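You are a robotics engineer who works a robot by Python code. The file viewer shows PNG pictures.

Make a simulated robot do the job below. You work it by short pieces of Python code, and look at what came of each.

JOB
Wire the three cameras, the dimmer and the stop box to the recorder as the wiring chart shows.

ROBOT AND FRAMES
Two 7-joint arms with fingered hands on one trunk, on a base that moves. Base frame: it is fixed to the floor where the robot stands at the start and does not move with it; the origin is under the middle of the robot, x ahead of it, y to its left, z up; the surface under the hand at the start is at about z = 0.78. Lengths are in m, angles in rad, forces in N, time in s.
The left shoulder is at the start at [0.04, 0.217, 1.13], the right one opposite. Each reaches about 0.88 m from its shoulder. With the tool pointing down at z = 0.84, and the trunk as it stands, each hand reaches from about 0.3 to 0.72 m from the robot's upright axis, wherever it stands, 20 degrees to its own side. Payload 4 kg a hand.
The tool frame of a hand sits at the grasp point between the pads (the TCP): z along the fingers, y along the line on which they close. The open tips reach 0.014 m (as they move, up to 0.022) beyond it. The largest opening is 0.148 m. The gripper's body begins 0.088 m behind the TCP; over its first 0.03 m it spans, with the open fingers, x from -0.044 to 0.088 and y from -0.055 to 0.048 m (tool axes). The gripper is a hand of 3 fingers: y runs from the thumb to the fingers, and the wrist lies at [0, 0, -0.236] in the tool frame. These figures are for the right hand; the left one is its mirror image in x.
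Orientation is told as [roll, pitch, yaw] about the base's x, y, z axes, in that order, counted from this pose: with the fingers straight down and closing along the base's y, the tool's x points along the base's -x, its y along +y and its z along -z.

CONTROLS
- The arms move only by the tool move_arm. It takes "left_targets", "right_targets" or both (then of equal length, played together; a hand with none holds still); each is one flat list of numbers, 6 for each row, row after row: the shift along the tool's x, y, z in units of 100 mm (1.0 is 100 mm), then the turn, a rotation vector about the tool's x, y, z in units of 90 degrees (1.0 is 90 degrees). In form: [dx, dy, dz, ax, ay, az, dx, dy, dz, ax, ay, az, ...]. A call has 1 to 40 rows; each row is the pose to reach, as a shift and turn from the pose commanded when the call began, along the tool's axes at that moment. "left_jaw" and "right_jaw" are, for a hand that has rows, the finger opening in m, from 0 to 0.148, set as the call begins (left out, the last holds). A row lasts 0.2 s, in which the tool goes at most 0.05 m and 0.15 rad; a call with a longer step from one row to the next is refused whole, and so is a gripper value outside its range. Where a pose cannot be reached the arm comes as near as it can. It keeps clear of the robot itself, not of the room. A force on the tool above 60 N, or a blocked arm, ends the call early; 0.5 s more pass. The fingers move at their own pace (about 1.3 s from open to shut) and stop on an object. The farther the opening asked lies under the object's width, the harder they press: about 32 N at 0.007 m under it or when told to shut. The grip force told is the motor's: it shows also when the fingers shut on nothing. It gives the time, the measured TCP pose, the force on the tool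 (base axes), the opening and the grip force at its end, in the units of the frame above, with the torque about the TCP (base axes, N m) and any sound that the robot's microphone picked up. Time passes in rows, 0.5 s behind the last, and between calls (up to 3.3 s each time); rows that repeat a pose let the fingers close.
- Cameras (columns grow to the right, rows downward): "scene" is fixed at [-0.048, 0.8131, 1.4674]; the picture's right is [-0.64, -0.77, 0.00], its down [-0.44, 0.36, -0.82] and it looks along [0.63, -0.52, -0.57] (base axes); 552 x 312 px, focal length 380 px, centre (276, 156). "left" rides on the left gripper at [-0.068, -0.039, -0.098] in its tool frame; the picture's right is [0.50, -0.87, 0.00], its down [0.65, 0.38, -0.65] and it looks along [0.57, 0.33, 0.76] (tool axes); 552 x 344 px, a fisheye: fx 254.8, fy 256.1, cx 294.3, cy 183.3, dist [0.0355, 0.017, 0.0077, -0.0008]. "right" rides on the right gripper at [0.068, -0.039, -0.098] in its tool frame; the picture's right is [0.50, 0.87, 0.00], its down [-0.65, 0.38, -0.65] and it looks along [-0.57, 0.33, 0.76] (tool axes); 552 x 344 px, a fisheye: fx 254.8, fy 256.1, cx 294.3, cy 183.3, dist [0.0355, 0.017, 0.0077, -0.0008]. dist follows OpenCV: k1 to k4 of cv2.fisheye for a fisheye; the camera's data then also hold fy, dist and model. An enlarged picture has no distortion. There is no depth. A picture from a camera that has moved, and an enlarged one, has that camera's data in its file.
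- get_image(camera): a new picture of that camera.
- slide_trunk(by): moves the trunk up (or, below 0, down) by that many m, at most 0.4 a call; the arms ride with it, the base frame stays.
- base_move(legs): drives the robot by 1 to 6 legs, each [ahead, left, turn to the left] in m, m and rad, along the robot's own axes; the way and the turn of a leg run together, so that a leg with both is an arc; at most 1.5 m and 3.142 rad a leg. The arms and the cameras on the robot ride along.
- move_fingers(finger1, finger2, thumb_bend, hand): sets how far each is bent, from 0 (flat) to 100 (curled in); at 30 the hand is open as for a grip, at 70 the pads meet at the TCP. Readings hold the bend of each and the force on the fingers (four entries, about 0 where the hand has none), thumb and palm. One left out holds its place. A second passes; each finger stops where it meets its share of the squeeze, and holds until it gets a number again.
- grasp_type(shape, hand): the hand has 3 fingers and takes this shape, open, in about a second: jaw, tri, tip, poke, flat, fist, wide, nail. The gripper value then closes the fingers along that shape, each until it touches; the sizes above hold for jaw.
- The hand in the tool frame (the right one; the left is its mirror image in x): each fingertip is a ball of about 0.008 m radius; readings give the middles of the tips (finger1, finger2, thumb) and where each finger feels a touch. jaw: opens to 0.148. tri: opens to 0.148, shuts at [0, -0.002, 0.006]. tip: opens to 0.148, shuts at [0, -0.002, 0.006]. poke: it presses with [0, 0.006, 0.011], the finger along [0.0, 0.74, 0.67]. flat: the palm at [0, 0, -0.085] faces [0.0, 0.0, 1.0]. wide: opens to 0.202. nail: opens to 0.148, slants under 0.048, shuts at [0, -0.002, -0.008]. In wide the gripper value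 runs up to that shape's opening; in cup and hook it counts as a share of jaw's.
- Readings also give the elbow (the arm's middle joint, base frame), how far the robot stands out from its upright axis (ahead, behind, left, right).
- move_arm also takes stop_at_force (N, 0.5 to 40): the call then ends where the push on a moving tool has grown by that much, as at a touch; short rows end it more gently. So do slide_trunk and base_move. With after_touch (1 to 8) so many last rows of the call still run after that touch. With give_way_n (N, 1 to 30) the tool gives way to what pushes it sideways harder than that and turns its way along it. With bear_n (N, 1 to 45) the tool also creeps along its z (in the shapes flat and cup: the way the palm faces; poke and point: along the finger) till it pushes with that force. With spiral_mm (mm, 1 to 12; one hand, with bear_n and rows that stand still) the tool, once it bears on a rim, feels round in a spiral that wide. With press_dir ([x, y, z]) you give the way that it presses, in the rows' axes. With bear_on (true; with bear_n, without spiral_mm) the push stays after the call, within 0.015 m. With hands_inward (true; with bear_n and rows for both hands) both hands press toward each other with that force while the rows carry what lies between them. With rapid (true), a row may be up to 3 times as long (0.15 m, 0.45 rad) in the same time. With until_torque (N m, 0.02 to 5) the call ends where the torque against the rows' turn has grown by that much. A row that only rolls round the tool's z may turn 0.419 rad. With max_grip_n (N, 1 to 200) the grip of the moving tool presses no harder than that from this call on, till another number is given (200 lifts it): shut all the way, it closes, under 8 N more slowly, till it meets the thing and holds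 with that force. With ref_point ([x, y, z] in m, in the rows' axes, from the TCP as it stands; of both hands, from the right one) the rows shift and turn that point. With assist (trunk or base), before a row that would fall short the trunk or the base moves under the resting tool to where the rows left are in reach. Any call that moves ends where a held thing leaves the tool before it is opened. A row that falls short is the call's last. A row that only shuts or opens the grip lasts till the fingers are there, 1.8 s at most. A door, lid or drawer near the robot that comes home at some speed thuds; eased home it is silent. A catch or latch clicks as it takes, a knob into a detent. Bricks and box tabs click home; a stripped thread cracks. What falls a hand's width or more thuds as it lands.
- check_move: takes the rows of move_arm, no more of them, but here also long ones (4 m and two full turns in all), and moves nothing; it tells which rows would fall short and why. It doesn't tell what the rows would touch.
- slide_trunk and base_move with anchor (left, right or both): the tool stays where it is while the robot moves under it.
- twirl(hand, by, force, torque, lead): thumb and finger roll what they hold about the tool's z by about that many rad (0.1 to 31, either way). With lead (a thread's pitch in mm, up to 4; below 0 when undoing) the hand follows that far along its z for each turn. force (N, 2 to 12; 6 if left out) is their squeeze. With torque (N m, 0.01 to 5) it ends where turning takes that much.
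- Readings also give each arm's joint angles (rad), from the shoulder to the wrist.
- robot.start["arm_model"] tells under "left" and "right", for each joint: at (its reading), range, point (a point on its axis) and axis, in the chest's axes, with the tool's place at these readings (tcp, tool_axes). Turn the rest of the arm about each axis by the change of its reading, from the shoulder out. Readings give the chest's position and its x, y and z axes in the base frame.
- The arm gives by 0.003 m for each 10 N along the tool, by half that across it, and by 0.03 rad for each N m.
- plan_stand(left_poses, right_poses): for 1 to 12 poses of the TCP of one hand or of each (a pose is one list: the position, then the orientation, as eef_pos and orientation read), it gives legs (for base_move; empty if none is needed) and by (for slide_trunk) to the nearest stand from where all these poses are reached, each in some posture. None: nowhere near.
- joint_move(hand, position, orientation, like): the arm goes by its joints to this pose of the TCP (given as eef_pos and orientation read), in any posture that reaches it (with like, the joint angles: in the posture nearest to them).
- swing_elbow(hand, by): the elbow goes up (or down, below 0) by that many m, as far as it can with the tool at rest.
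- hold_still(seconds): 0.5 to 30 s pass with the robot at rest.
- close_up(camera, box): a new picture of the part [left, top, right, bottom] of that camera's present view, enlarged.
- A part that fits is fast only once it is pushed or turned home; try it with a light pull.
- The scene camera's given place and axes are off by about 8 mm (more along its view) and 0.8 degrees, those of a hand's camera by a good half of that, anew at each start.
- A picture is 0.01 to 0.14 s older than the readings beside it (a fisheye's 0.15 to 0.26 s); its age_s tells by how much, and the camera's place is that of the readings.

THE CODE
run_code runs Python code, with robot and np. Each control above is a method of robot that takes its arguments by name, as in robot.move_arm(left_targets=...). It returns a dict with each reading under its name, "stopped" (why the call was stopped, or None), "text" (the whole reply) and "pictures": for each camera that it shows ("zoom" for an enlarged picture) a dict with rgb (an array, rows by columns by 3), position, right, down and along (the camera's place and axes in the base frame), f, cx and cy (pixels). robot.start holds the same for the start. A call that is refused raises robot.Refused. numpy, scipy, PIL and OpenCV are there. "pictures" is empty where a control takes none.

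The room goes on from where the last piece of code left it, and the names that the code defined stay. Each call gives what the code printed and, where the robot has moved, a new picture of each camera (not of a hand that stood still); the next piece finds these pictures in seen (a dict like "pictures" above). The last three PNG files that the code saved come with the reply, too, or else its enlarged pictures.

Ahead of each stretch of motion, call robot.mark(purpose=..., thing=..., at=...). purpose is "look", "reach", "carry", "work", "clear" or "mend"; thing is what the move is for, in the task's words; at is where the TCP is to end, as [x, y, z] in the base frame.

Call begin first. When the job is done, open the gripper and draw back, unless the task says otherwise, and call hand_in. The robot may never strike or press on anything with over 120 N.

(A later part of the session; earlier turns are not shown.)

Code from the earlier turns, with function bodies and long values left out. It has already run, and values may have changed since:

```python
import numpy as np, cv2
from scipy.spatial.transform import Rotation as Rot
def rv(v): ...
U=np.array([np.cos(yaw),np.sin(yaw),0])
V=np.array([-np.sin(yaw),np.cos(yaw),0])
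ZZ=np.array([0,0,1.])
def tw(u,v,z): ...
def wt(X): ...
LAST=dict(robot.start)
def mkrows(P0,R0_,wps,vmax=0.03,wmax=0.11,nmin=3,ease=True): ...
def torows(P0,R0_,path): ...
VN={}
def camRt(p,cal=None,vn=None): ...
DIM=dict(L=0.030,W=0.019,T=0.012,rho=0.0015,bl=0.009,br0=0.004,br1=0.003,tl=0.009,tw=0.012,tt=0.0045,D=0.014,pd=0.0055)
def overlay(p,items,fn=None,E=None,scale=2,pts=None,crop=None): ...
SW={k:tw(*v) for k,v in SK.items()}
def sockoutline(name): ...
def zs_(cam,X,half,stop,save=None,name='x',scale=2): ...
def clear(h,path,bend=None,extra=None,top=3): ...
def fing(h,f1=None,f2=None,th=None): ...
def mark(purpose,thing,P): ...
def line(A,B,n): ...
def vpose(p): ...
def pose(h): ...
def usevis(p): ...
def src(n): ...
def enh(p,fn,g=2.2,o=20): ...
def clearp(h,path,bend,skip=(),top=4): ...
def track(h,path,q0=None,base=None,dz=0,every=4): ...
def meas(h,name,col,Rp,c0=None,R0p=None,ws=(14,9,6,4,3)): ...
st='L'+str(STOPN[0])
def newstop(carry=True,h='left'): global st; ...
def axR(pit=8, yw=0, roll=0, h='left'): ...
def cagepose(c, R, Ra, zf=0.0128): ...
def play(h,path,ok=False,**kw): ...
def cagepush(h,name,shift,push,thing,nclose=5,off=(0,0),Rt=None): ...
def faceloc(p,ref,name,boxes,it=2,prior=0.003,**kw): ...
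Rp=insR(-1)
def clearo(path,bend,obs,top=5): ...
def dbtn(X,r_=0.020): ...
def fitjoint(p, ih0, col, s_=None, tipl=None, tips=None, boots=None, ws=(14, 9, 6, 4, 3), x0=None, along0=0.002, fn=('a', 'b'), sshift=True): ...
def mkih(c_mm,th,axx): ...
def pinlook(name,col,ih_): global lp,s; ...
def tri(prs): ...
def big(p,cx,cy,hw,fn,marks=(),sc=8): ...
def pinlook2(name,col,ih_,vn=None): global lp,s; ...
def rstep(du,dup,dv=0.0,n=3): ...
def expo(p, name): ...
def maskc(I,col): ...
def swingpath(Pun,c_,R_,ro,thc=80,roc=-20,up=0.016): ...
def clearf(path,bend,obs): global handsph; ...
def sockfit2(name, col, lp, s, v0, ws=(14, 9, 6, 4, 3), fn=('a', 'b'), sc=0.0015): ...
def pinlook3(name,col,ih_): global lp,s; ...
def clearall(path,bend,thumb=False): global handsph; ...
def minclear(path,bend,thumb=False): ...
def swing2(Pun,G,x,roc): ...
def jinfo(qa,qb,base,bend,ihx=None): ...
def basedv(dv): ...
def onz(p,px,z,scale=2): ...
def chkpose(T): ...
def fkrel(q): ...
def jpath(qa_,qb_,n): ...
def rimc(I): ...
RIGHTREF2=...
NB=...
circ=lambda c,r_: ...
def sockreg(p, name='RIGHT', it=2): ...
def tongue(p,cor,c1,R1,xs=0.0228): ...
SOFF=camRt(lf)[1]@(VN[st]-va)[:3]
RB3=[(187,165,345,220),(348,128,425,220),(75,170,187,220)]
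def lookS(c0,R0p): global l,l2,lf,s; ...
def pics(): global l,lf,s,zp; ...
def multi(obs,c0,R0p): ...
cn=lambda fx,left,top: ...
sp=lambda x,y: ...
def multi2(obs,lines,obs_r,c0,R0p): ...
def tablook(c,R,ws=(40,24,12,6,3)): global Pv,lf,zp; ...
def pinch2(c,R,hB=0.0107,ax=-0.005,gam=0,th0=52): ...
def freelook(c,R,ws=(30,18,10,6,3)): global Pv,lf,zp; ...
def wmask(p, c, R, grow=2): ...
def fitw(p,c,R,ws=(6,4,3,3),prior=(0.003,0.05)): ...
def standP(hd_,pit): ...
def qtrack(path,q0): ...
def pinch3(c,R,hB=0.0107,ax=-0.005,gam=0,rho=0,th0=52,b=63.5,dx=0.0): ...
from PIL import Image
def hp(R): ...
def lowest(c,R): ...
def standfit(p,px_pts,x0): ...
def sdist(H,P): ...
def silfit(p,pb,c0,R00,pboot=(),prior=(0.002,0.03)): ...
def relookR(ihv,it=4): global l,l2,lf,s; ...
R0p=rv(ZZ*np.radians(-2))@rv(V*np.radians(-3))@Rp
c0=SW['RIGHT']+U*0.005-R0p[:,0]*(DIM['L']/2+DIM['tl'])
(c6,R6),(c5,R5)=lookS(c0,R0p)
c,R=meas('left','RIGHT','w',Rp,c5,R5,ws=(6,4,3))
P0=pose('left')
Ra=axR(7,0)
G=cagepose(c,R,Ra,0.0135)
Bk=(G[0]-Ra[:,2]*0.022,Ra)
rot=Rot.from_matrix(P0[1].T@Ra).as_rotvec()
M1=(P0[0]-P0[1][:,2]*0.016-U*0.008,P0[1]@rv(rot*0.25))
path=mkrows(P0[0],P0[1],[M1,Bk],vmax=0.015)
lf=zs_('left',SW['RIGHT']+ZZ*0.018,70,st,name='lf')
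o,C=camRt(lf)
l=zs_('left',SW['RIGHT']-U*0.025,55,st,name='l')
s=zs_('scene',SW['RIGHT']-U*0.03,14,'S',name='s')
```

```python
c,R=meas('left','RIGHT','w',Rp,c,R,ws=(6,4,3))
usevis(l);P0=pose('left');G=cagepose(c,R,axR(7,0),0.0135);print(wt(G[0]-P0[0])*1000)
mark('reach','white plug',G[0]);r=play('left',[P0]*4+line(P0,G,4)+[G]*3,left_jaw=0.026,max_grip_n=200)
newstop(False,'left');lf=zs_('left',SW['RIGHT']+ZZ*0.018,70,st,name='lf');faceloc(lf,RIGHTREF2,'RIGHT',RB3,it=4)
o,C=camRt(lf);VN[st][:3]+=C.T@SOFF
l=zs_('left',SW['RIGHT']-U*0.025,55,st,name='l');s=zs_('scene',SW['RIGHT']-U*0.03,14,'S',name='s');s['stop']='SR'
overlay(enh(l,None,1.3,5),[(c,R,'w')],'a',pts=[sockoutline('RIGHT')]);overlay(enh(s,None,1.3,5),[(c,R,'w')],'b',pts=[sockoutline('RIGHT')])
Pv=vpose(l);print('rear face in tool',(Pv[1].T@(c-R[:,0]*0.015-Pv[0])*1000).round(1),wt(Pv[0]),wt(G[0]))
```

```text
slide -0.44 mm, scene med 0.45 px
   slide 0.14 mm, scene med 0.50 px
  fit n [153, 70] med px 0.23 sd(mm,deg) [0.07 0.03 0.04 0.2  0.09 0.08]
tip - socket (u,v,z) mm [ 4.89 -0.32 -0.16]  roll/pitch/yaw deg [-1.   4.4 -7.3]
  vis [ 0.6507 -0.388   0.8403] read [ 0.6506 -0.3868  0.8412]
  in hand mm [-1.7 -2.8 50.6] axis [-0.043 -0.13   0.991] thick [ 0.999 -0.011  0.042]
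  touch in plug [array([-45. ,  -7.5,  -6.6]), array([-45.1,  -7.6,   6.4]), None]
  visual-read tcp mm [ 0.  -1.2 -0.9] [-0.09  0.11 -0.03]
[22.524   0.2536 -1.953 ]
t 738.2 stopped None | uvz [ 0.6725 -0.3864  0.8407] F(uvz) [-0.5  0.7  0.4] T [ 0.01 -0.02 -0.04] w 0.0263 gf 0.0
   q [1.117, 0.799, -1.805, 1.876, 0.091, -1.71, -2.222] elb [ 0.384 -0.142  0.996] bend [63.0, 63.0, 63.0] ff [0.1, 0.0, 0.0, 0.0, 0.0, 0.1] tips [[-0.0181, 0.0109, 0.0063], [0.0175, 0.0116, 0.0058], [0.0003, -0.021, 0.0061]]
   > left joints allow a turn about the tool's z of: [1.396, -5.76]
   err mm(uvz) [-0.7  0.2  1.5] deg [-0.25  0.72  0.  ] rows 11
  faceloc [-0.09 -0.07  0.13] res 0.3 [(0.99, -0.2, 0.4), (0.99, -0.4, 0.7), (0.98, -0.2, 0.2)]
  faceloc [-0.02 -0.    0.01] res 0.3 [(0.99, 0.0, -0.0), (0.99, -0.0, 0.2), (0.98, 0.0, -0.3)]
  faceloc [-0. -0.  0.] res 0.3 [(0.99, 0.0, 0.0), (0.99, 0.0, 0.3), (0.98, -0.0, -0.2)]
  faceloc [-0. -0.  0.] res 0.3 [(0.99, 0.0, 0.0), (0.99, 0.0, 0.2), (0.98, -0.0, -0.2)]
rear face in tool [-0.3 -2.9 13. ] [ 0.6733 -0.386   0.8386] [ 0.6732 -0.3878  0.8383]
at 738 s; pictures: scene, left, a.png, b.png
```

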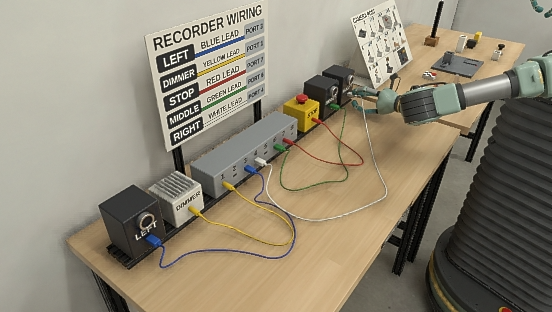

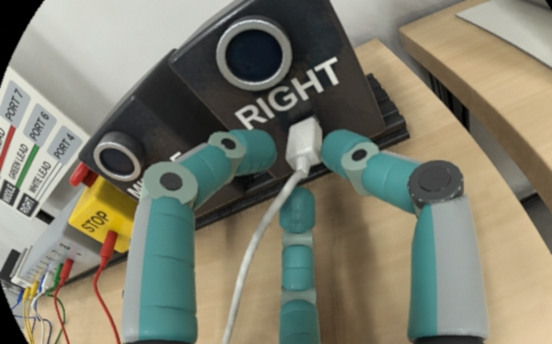

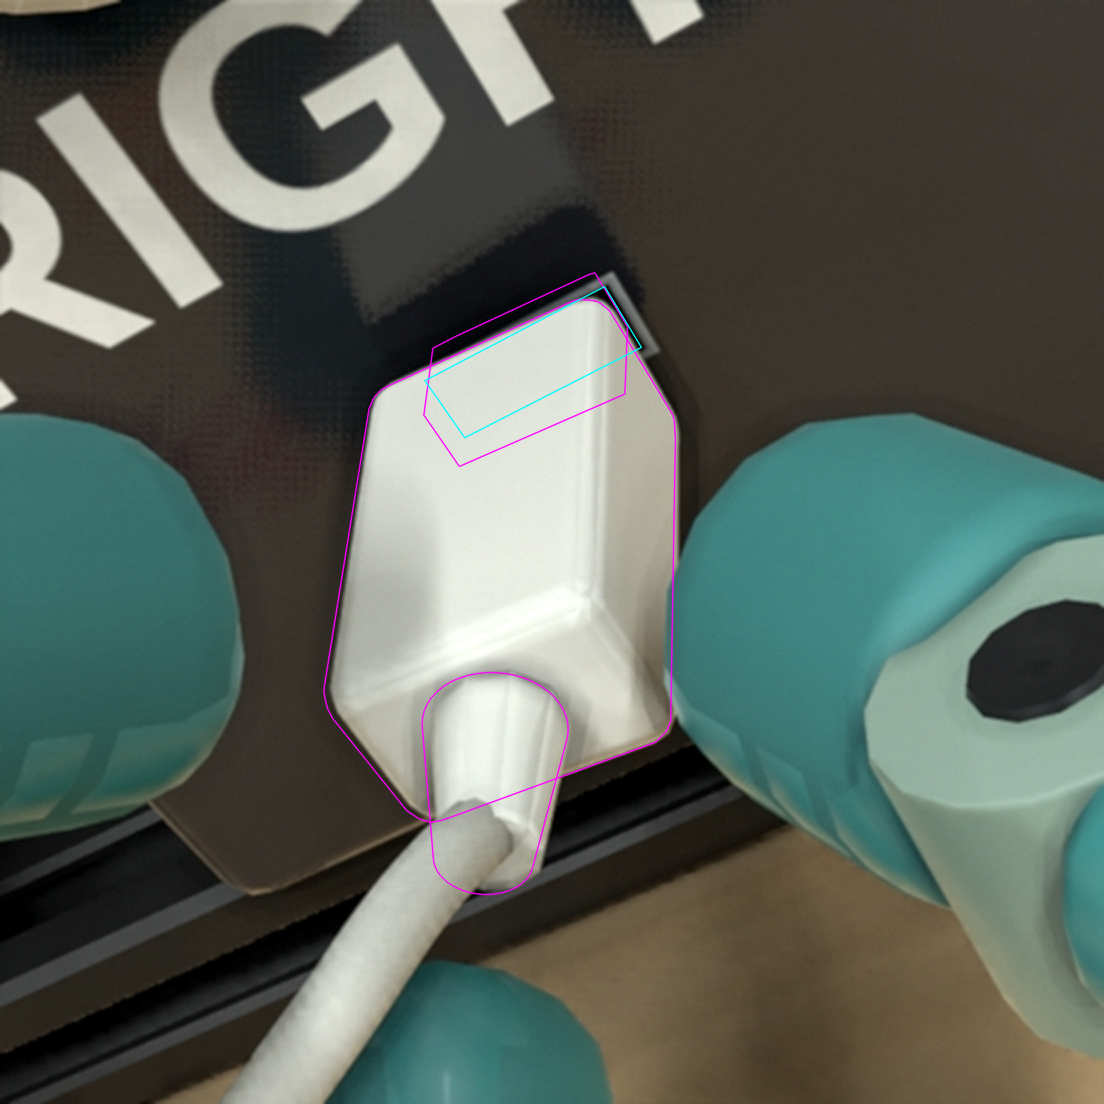

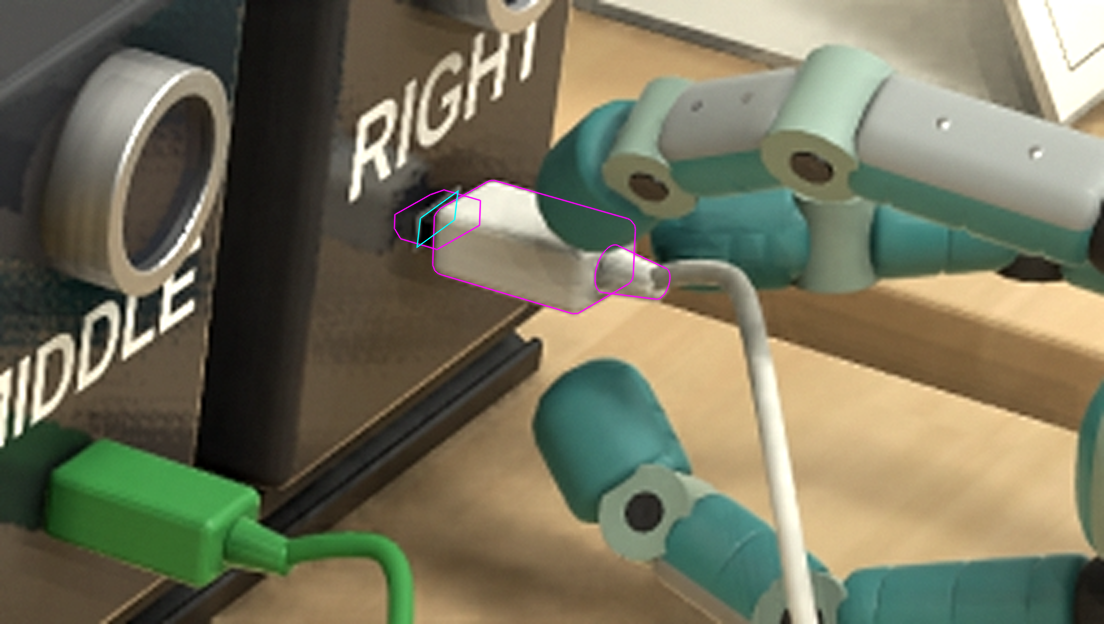

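```python
usevis(l);r=cagepush('left','RIGHT',(-0.0003,-0.0023,-0.0003),0.0155,'white plug');print(r['text'][:1500])
newstop(False,'left');lf=zs_('left',SW['RIGHT']+ZZ*0.018,70,st,name='lf');faceloc(lf,RIGHTREF2,'RIGHT',RB3,it=4)
o,C=camRt(lf);VN[st][:3]+=C.T@SOFF
l=zs_('left',SW['RIGHT']-U*0.018,55,st,name='l');s=zs_('scene',SW['RIGHT']-U*0.02,12,'S',name='s');s['stop']='SR'
ch=SW['RIGHT']-U*(DIM['L']/2)
overlay(enh(l,None,1.3,5),[(ch,Rp,'w')],'a',pts=[sockoutline('RIGHT')]);overlay(enh(s,None,1.3,5),[(ch,Rp,'w')],'b',pts=[sockoutline('RIGHT')])
```

```text
visual-read tcp mm [ 0.9  0.4 -2.1] [-0.02  0.05 -0.08]
t 741.0 stopped None | uvz [ 0.6767 -0.3936  0.836 ] F(uvz) [-28.    4.9   3. ] T [ 0.04 -0.09  0.38] w 0.0 gf 13.9
   q [1.124, 0.766, -1.826, 1.829, 0.094, -1.702, -2.204] elb [ 0.39  -0.151  0.997] bend [68.0, 69.0, 70.0] ff [20.5, 29.5, 0.1, 0.1, 10.8, 0.0] tips [[-0.0092, 0.0061, 0.0067], [0.0076, 0.005, 0.0065], [0.0006, -0.0073, 0.0051]]
   > left joints allow a turn about the tool's z of: [1.396, -5.76]
   > heard: snap
   err mm(uvz) [-11.    0.4  -1.1] deg [-0.18 -0.29  0.09] rows 12
[[-0.0067, 0.0086, 0.0145], [0.0042, 0.0061, 0.0117], [0.0011, -0.0023, 0.0066]]
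clock: 741.0
left_eef_pos: [0.7498, -0.225, 0.836]
left_orientation: [0.023, -1.443, 0.218]
left_contact_force: [-28.4, -1.8, 3.0]
left_torque: [0.06, -0.08, 0.38]
left_grip_width: 0.0
left_gripper_force: 13.9
left_shape: jaw
left_bend: [68.0, 69.0, 70.0]
left_finger forces: [20.5, 29.5, 0.1, 0.1, 10.8, 0.0]
left_fingertips: [[-0.0092, 0.0061, 0.0067], [0.0076, 0.005, 0.0065], [0.0006, -0.0073, 0.0051]]
left_touch: [[-0.0067, 0.0086, 0.0145], [0.0042, 0.0061, 0.0117], [0.0011, -0.0023, 0.0066]]
left_joint angles: [1.124, 0.766, -1.826, 1.829, 0.094, -1.702, -2.204]
left_elbow: [0.4145, -0.056, 0.9968]
right_eef_pos: [0.4717, -0.9345, 1.0805]
right_orientation: [0.001, 0.0, -0.006]
right_contact_force: [0.8, -0.4, -0.8]
right_torque: [0.01, -0.02, 0.0]
right_grip_width: 0.1055
right_gripper_force: 0.0
right_shape: fingers
right_bend: [67.0, 71.0, 1.0]
right_finger forces: [0.0, 0.0, 0.1, 0.1, 0.0, 0.0]
right_fingertips: [[0.0124, 0.0054, 0.0052], [-0.014, 0.0077, -0.0083], [0.0007, -0.1113, -0.0142]]
right_joint angles: [2.321, 1.299, -1.822, 1.911, -2.231, 2.543, 1.211]
right_elbow: [0.2531, -1.0651, 1.2075]
left joints allow a turn about the tool's z of: [1.396, -5.76]
trunk travel left (down, up): [-0.295, 0.211]
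robot x, y, heading: [0.1176, -0.5027, -0.005]
stands out: [0.648, 0.276, 0.52, 0.632]
chest position: [0.1167, -0.5053, 1.1246]
chest axes: [[1.0, -0.0052, 0.0012], [0.0052, 1.0, 0.0012], [-0.0012, -0.0012, 1.0]]
heard: snap
  faceloc [-0.97 -0.93  0.08] res 0.5 [(0.99, -3.3, -2.0), (0.99, -4.3, -1.4), (0.99, -2.3, -2.3)]
  faceloc [-0.04 -0.01  0.  ] res 0.5 [(0.99, 0.1, -0.0), (0.99, -0.0, 0.2), (0.99, 0.0, -0.4)]
  faceloc [ 0. -0. -0.] res 0.4 [(0.99, 0.1, 0.0), (0.99, -0.0, 0.3), (0.99, -0.1, -0.3)]
  faceloc [-0. -0. -0.] res 0.4 [(0.99, 0.1, 0.0), (0.99, -0.0, 0.3), (0.99, -0.1, -0.3)]
at 741 s; pictures: scene, left, a.png, b.png
```

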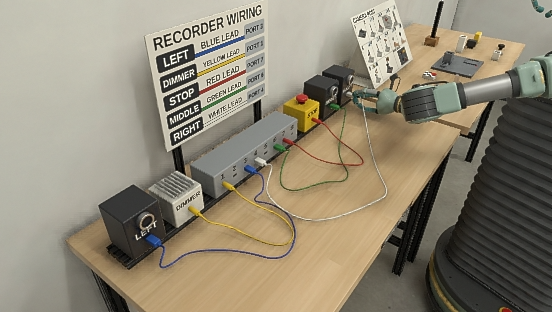

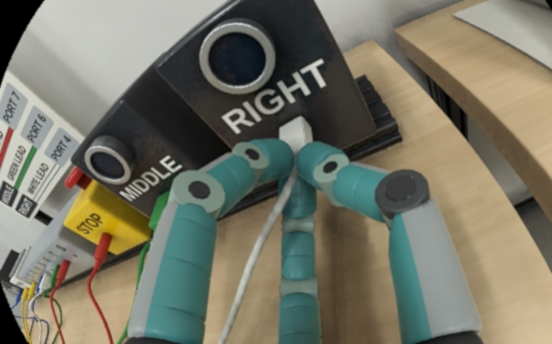

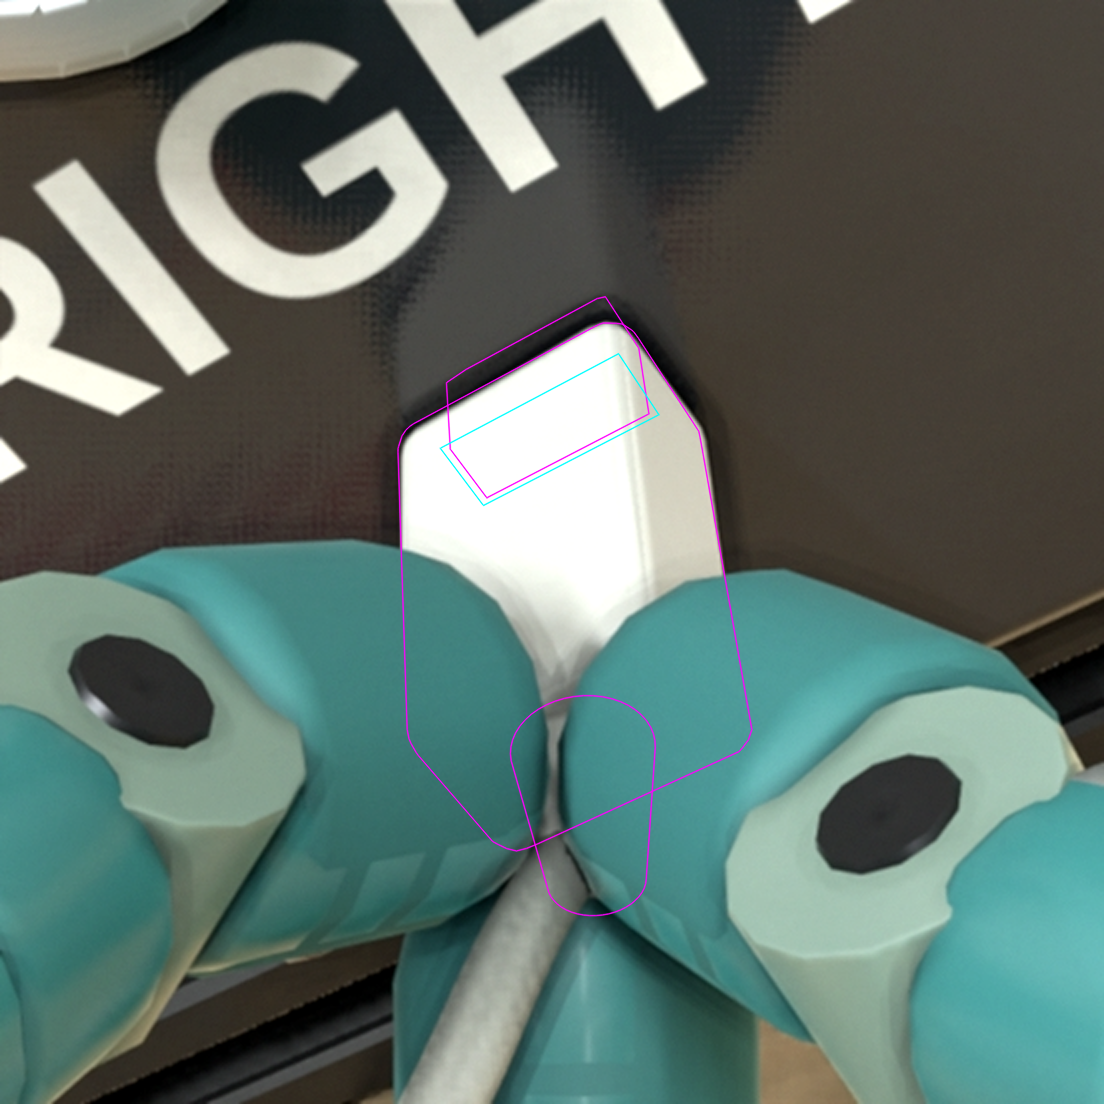

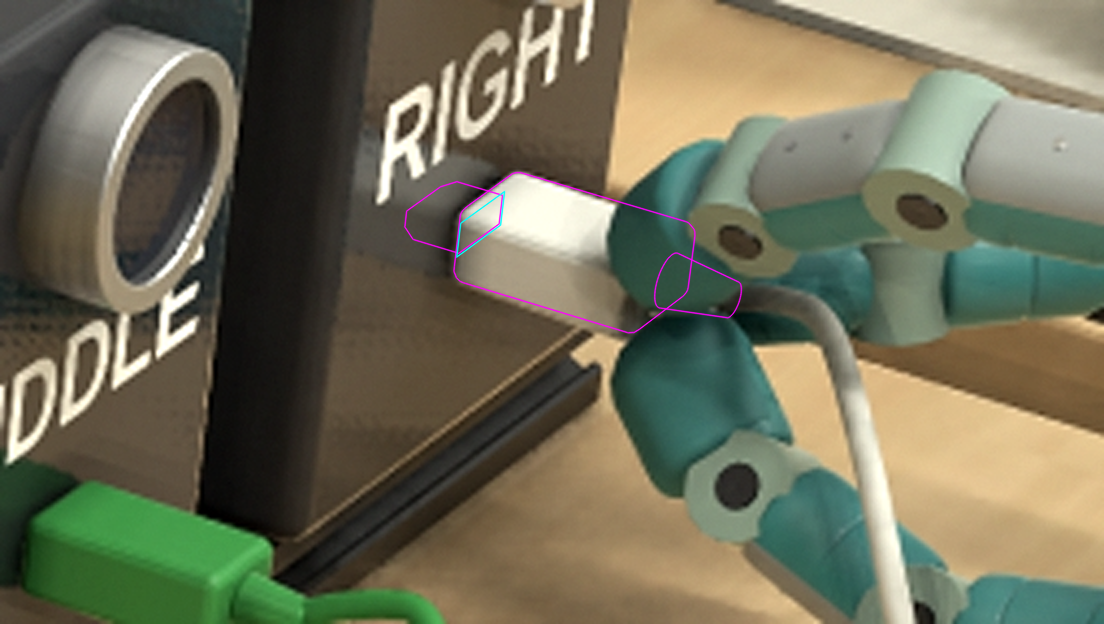

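```python
P0,R0_=pose('left');A=(P0-U*0.0125,R0_)
mark('work','white plug',A[0]);r=play('left',line((P0,R0_),A,4)+[A]*3);print(LAST['left_touch'])
newstop(False,'left');lf=zs_('left',SW['RIGHT']+ZZ*0.018,70,st,name='lf');faceloc(lf,RIGHTREF2,'RIGHT',RB3,it=3)
o,C=camRt(lf);VN[st][:3]+=C.T@SOFF
l=zs_('left',SW['RIGHT']-U*0.018,55,st,name='l');s=zs_('scene',SW['RIGHT']-U*0.02,12,'S',name='s');s['stop']='SR'
overlay(enh(l,None,1.3,5),[(ch,Rp,'w')],'a');overlay(enh(s,None,1.3,5),[(ch,Rp,'w')],'b');print([x for x in r['text'].split('\n') if 'mean' in x or 'heard' in x])
```

```text
t 742.5 stopped None | uvz [ 0.6765 -0.3935  0.8377] F(uvz) [-0.1  1.6  1.4] T [ 0.03 -0.05  0.1 ] w 0.0 gf 14.0
   q [1.119, 0.773, -1.819, 1.85, 0.086, -1.717, -2.201] elb [ 0.388 -0.148  0.996] bend [68.0, 69.0, 70.0] ff [12.8, 13.7, 0.1, 0.0, 10.1, 0.0] tips [[-0.0092, 0.0061, 0.0067], [0.0076, 0.005, 0.0065], [0.0001, -0.0079, 0.006]]
   > left joints allow a turn about the tool's z of: [1.396, -5.76]
   err mm(uvz) [12.3  0.   1.7] deg [ 0.24 -0.23 -0.19] rows 7
[[-0.0059, 0.0087, 0.0152], [0.0044, 0.004, 0.0093], [0.0005, -0.0021, 0.0062]]
  faceloc [-1.37  0.28 -0.09] res 0.7 [(0.99, 3.2, -3.8), (0.99, 2.0, -3.0), (0.99, 4.7, -4.1)]
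  faceloc [-0.05 -0.01  0.01] res 0.5 [(0.99, 0.1, -0.0), (0.99, -0.0, 0.3), (0.99, 0.1, -0.4)]
  faceloc [ 0. -0.  0.] res 0.5 [(0.99, 0.0, 0.0), (0.99, 0.0, 0.3), (0.99, -0.0, -0.4)]
['left_mean force: [-1.91, 1.45, 1.23]', 'right_mean force: [0.31, 0.12, -0.14]']
at 743 s; pictures: scene, a.png, b.png
```

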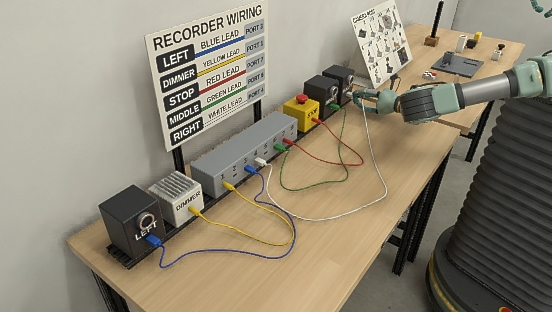

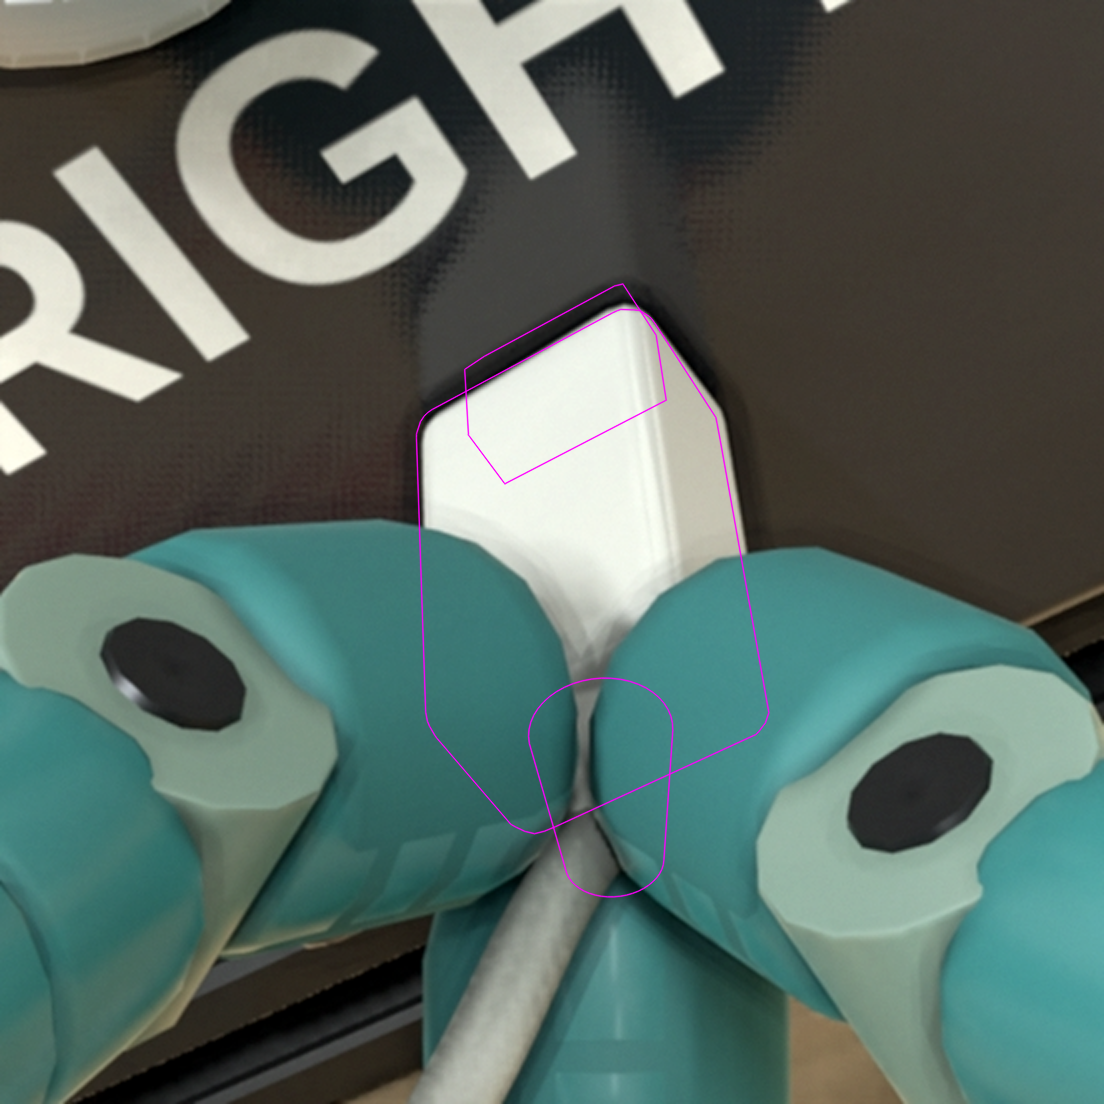

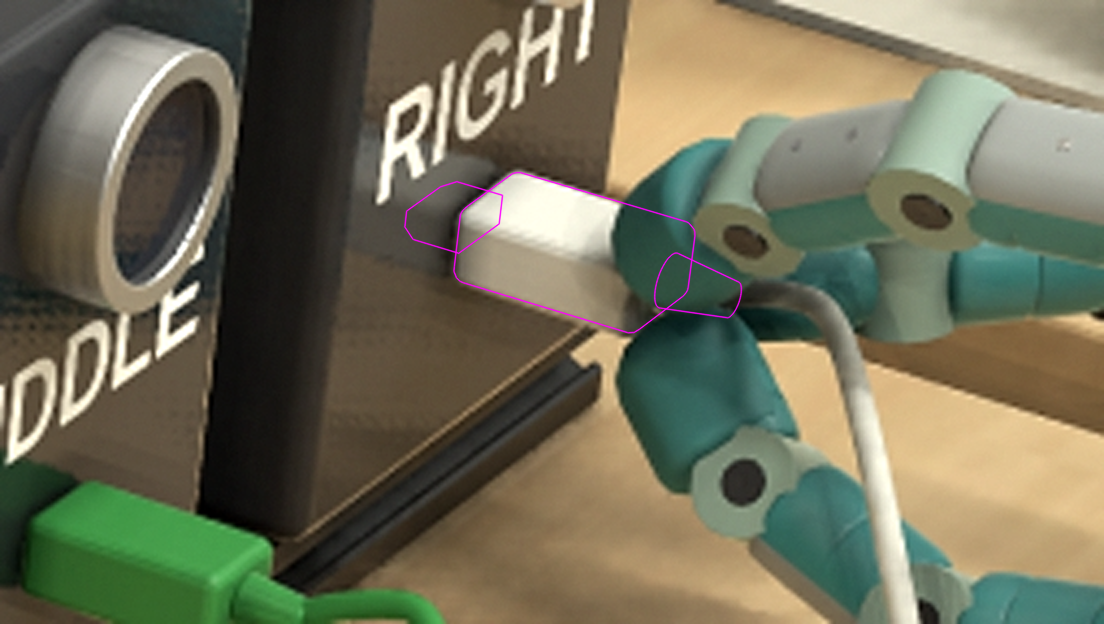

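```python
usevis(l);P0,R0_=pose('left');A=(P0-U*0.0016,R0_)
mark('work','white plug',A[0]);r=play('left',[A]*4);print(LAST['left_touch'])
newstop(False,'left');lf=zs_('left',SW['RIGHT']+ZZ*0.018,70,st,name='lf');faceloc(lf,RIGHTREF2,'RIGHT',RB3,it=3)
o,C=camRt(lf);VN[st][:3]+=C.T@SOFF
l=zs_('left',SW['RIGHT']-U*0.018,55,st,name='l');s=zs_('scene',SW['RIGHT']-U*0.02,12,'S',name='s');s['stop']='SR'
overlay(enh(l,None,1.3,5),[(ch,Rp,'w')],'a');overlay(enh(s,None,1.3,5),[(ch,Rp,'w')],'b');print([x for x in r['text'].split('\n') if 'mean' in x or 'heard' in x])
```

```text
visual-read tcp mm [-0.8  0.1 -2.8] [ 0.14  0.02 -0.01]
t 743.4 stopped None | uvz [ 0.6763 -0.3937  0.8379] F(uvz) [2.9 2.2 1.4] T [ 0.04 -0.08  0.07] w 0.0 gf 13.7
   q [1.119, 0.773, -1.819, 1.852, 0.086, -1.719, -2.201] elb [ 0.39  -0.149  0.994] bend [68.0, 69.0, 70.0] ff [12.2, 12.2, 0.0, 0.0, 9.6, 0.0] tips [[-0.0092, 0.0061, 0.0067], [0.0076, 0.005, 0.0065], [0.0001, -0.0079, 0.006]]
   > left joints allow a turn about the tool's z of: [1.396, -5.76]
   err mm(uvz) [ 1.4 -0.1  0.2] deg [ 0.11 -0.06  0.  ] rows 4
[[-0.0065, 0.0092, 0.0159], [0.0037, 0.0034, 0.0076], [0.001, -0.0022, 0.0067]]
  faceloc [-1.31  0.3  -0.15] res 0.7 [(0.99, 3.3, -4.0), (0.99, 2.0, -3.2), (0.99, 4.6, -4.3)]
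  faceloc [-0.04 -0.01  0.01] res 0.5 [(0.99, 0.1, -0.0), (0.99, -0.0, 0.3), (0.99, 0.0, -0.5)]
  faceloc [ 0. -0.  0.] res 0.5 [(0.99, 0.0, 0.0), (0.99, -0.0, 0.3), (0.99, -0.1, -0.4)]
['left_mean force: [2.58, 2.43, 1.18]', 'right_mean force: [0.33, -0.15, 0.02]']
at 743 s; pictures: scene, a.png, b.png
```

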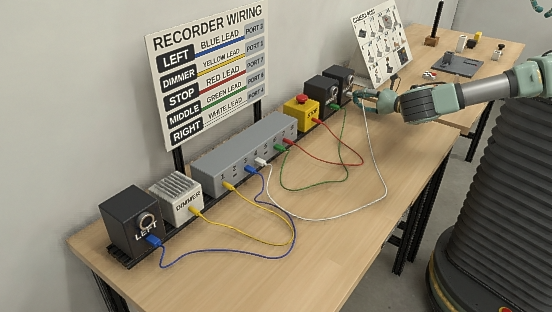

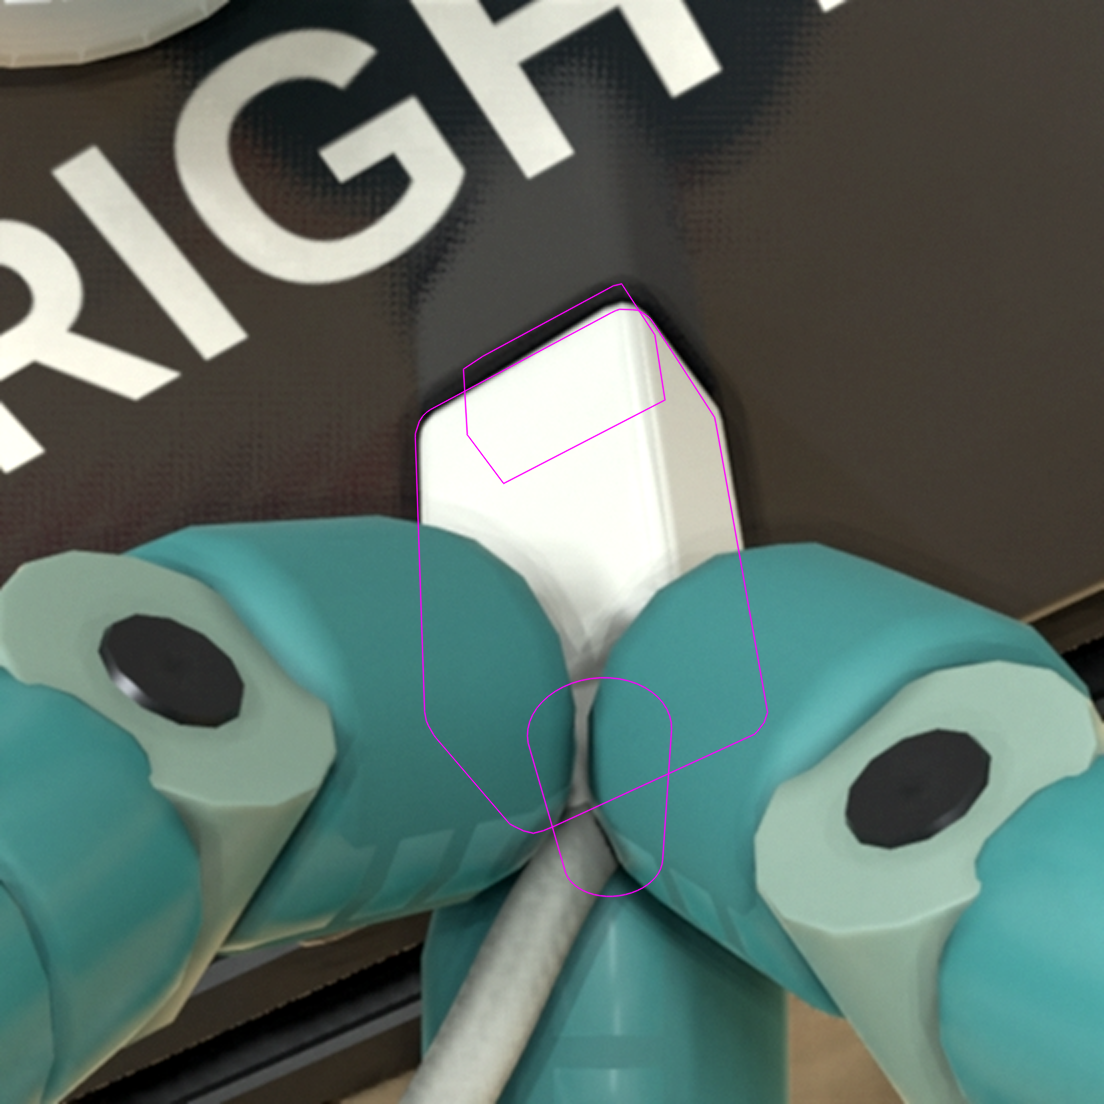

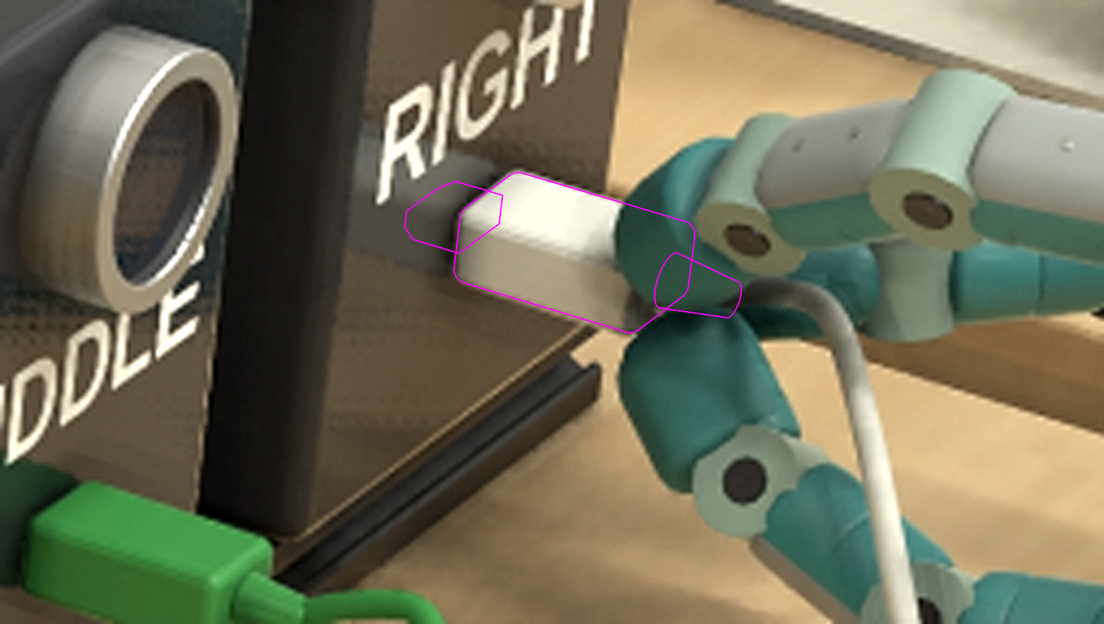

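```python
usevis(l);P0,R0_=pose('left')
A1=(P0-U*0.003,R0_);A2=(P0-U*0.035-V*0.006+ZZ*0.002,R0_);A3=(P0-U*0.07-V*0.02+ZZ*0.03,axR(12,0));A4=(tw(0.585,-0.415,0.94),axR(22,0));A5=(tw(0.555,-0.41,1.0),axR(30,0))
path1=[(P0,R0_)]*2+mkrows(P0,R0_,[A1,A2,A3,A4],vmax=0.022);print(len(path1))
OBST={'w2':(ch,Rp)};clearp('left',path1[2:],[63,63,63]);track('left',path1)
lead={'lead':[(tw(0.680,-0.394,0.834),tw(0.657,-0.378,0.832),0.002),(tw(0.657,-0.378,0.832),tw(0.62,-0.335,0.79),0.002),(tw(0.62,-0.335,0.79),tw(0.55,-0.25,0.781),0.002)]}
clearo(path1[2:],[63,63,63],lead)
path2=mkrows(A4[0],A4[1],[A5]);clear('left',[A4]+path2,[30,30,30],extra=NB)
print(robot.check_move(left_targets=torows(P0,R0_,path1+path2))['text'])
```

```text
visual-read tcp mm [-0.7  0.1 -2.9] [ 0.06  0.04 -0.01]
11
   plugs mm: [('w2', 9.0, 'f1ball', 0)]
   clearance mm: [('table', np.float64(8.3), 'f2pip', 0), ('RIGHTlens', np.float64(25.5), 'f1tip', 0), ('RIGHT', np.float64(33.6), 'f1tip', 0)]
    3 [ 1.07  0.76 -1.81  1.88  0.09 -1.78 -2.19] elb [ 0.38 -0.15  0.99] m 0.63 dq 0.06
    7 [ 1.08  0.8  -1.62  2.25  0.5  -2.09 -2.3 ] elb [ 0.38 -0.14  1.  ] m 0.26 dq 0.15
    10 [ 1.17  0.81 -1.49  2.35  0.82 -2.2  -2.33] elb [ 0.39 -0.14  1.03] m 0.16 dq 0.06
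   things mm: [('lead', 6.6, 'f2dist', 1)]
   clearance mm: [('table', np.float64(82.9), 'f2tip', 0), ('RIGHTlens', np.float64(122.5), 'f1tip', 0), ('RIGHT', np.float64(126.2), 'f1tip', 0)]
every row is in reach
left fingertips at the last pose, as now bent (base frame): [[0.644, -0.263, 1.006], [0.636, -0.266, 0.991], [0.642, -0.278, 0.999]]
at 743 s; pictures: scene
```

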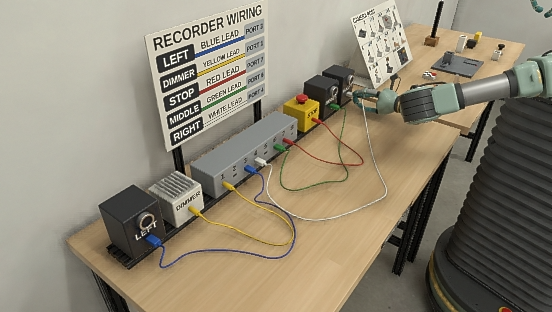

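```python
mark('clear','white plug',A4[0]);r=play('left',[(P0,R0_)]+path1,left_jaw=0.0265,max_grip_n=200)
s=zs_('scene',SW['RIGHT']-U*0.02,12,'S',name='s');s['stop']='SR';overlay(enh(s,None,1.3,5),[(ch,Rp,'w')],'b')
s2=zs_('scene',tw(0.62,-0.35,0.84),50,'S',name='s2');overlay(enh(s2,None,1.0,3),[],'a')
```

```text
t 747.0 stopped None | uvz [ 0.5834 -0.4185  0.9411] F(uvz) [ 0.5 -0.1 -0.7] T [-0.04 -0.04  0.  ] w 0.0266 gf 0.0
   q [1.161, 0.813, -1.447, 2.381, 0.859, -2.244, -2.332] elb [ 0.391 -0.138  1.018] bend [63.0, 63.0, 63.0] ff [0.0, 0.1, 0.0, 0.0, 0.0, 0.0] tips [[-0.0191, 0.01, 0.0062], [0.019, 0.0111, 0.0055], [-0.0001, -0.0215, 0.0067]]
   > left joints allow a turn about the tool's z of: [1.396, -4.189]
   err mm(uvz) [-2.3 -3.4 -1.8] deg [0.06 0.2  0.08] rows 12
at 747 s; pictures: scene, left, b.png, a.png
```

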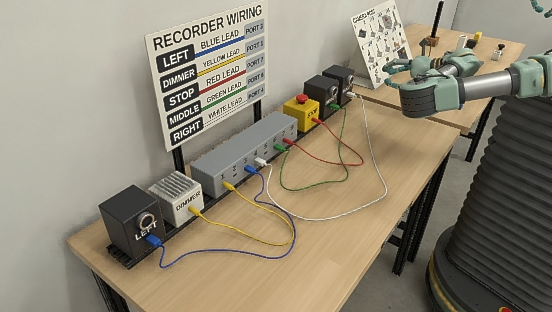

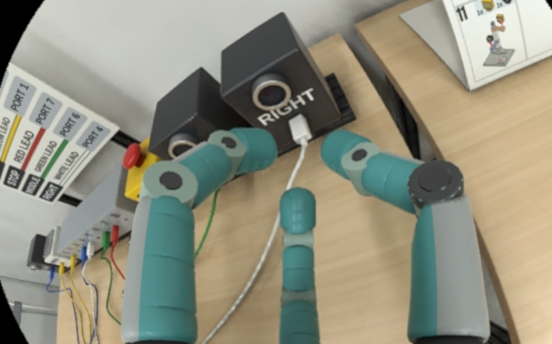

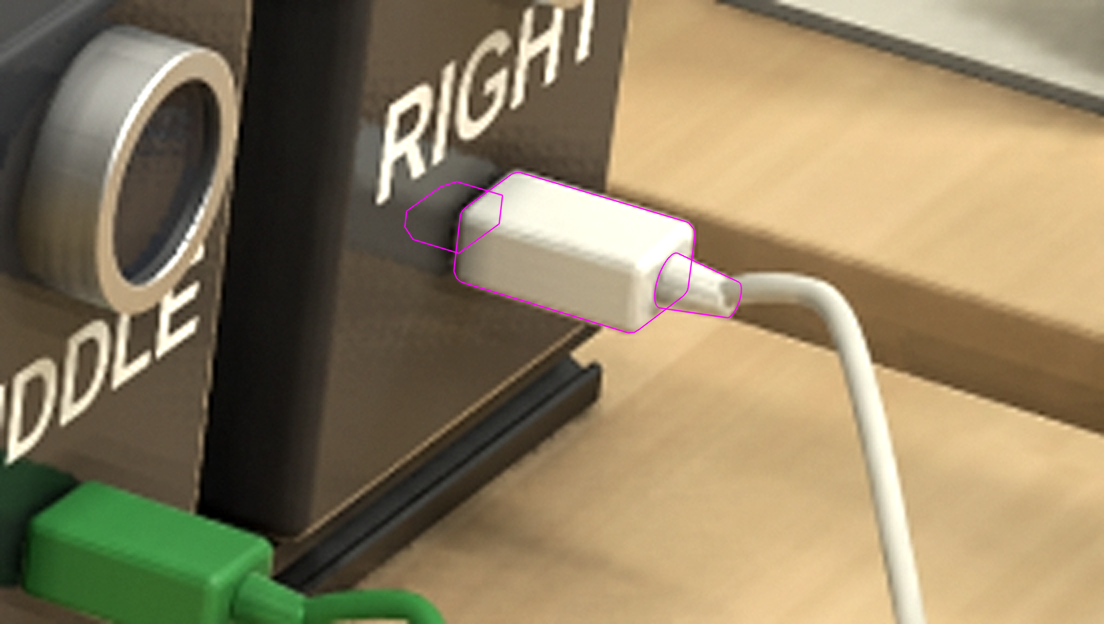

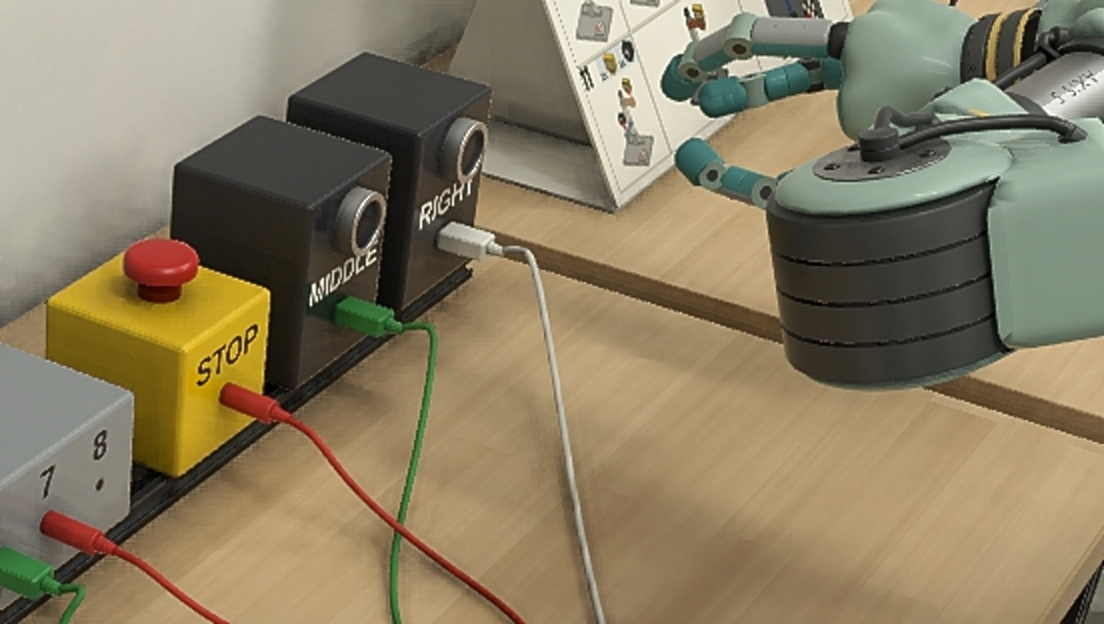

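```python
print(list(SW.keys()))
names=[k for k in SW.keys() if str(k) in('LEFT','DIM','STOP','MID','RIGHT','1','3','4','6','7')]
ims=[]
for k in names:
    z=zs_('scene',SW[k]-U*0.015+ZZ*0.005,20,'S',name='zz');ims.append(np.array(Image.fromarray(z['rgb']).resize((552,312),Image.LANCZOS)))
while len(ims)%2: ims.append(ims[0]*0)
def sheet(I): return np.vstack([np.hstack(I[i:i+2]) for i in range(0,len(I),2)])
Image.fromarray(sheet(ims[:6])).save('a.png');Image.fromarray(sheet(ims[6:])).save('b.png');print(names)
a=robot.close_up(camera='scene',box=[70,0,400,290]);Image.fromarray(a['pictures']['zoom']['rgb']).resize((a['pictures']['zoom']['rgb'].shape[1]*2,a['pictures']['zoom']['rgb'].shape[0]*2),Image.LANCZOS).save('c.png')
```

```text
['LEFT', 'DIM', 1, 3, 4, 6, 7, 'STOP', 'MID', 'RIGHT', 2, 5, 8]
['LEFT', 'DIM', 1, 3, 4, 6, 7, 'STOP', 'MID', 'RIGHT']
at 747 s; pictures: a.png, b.png, c.png
```

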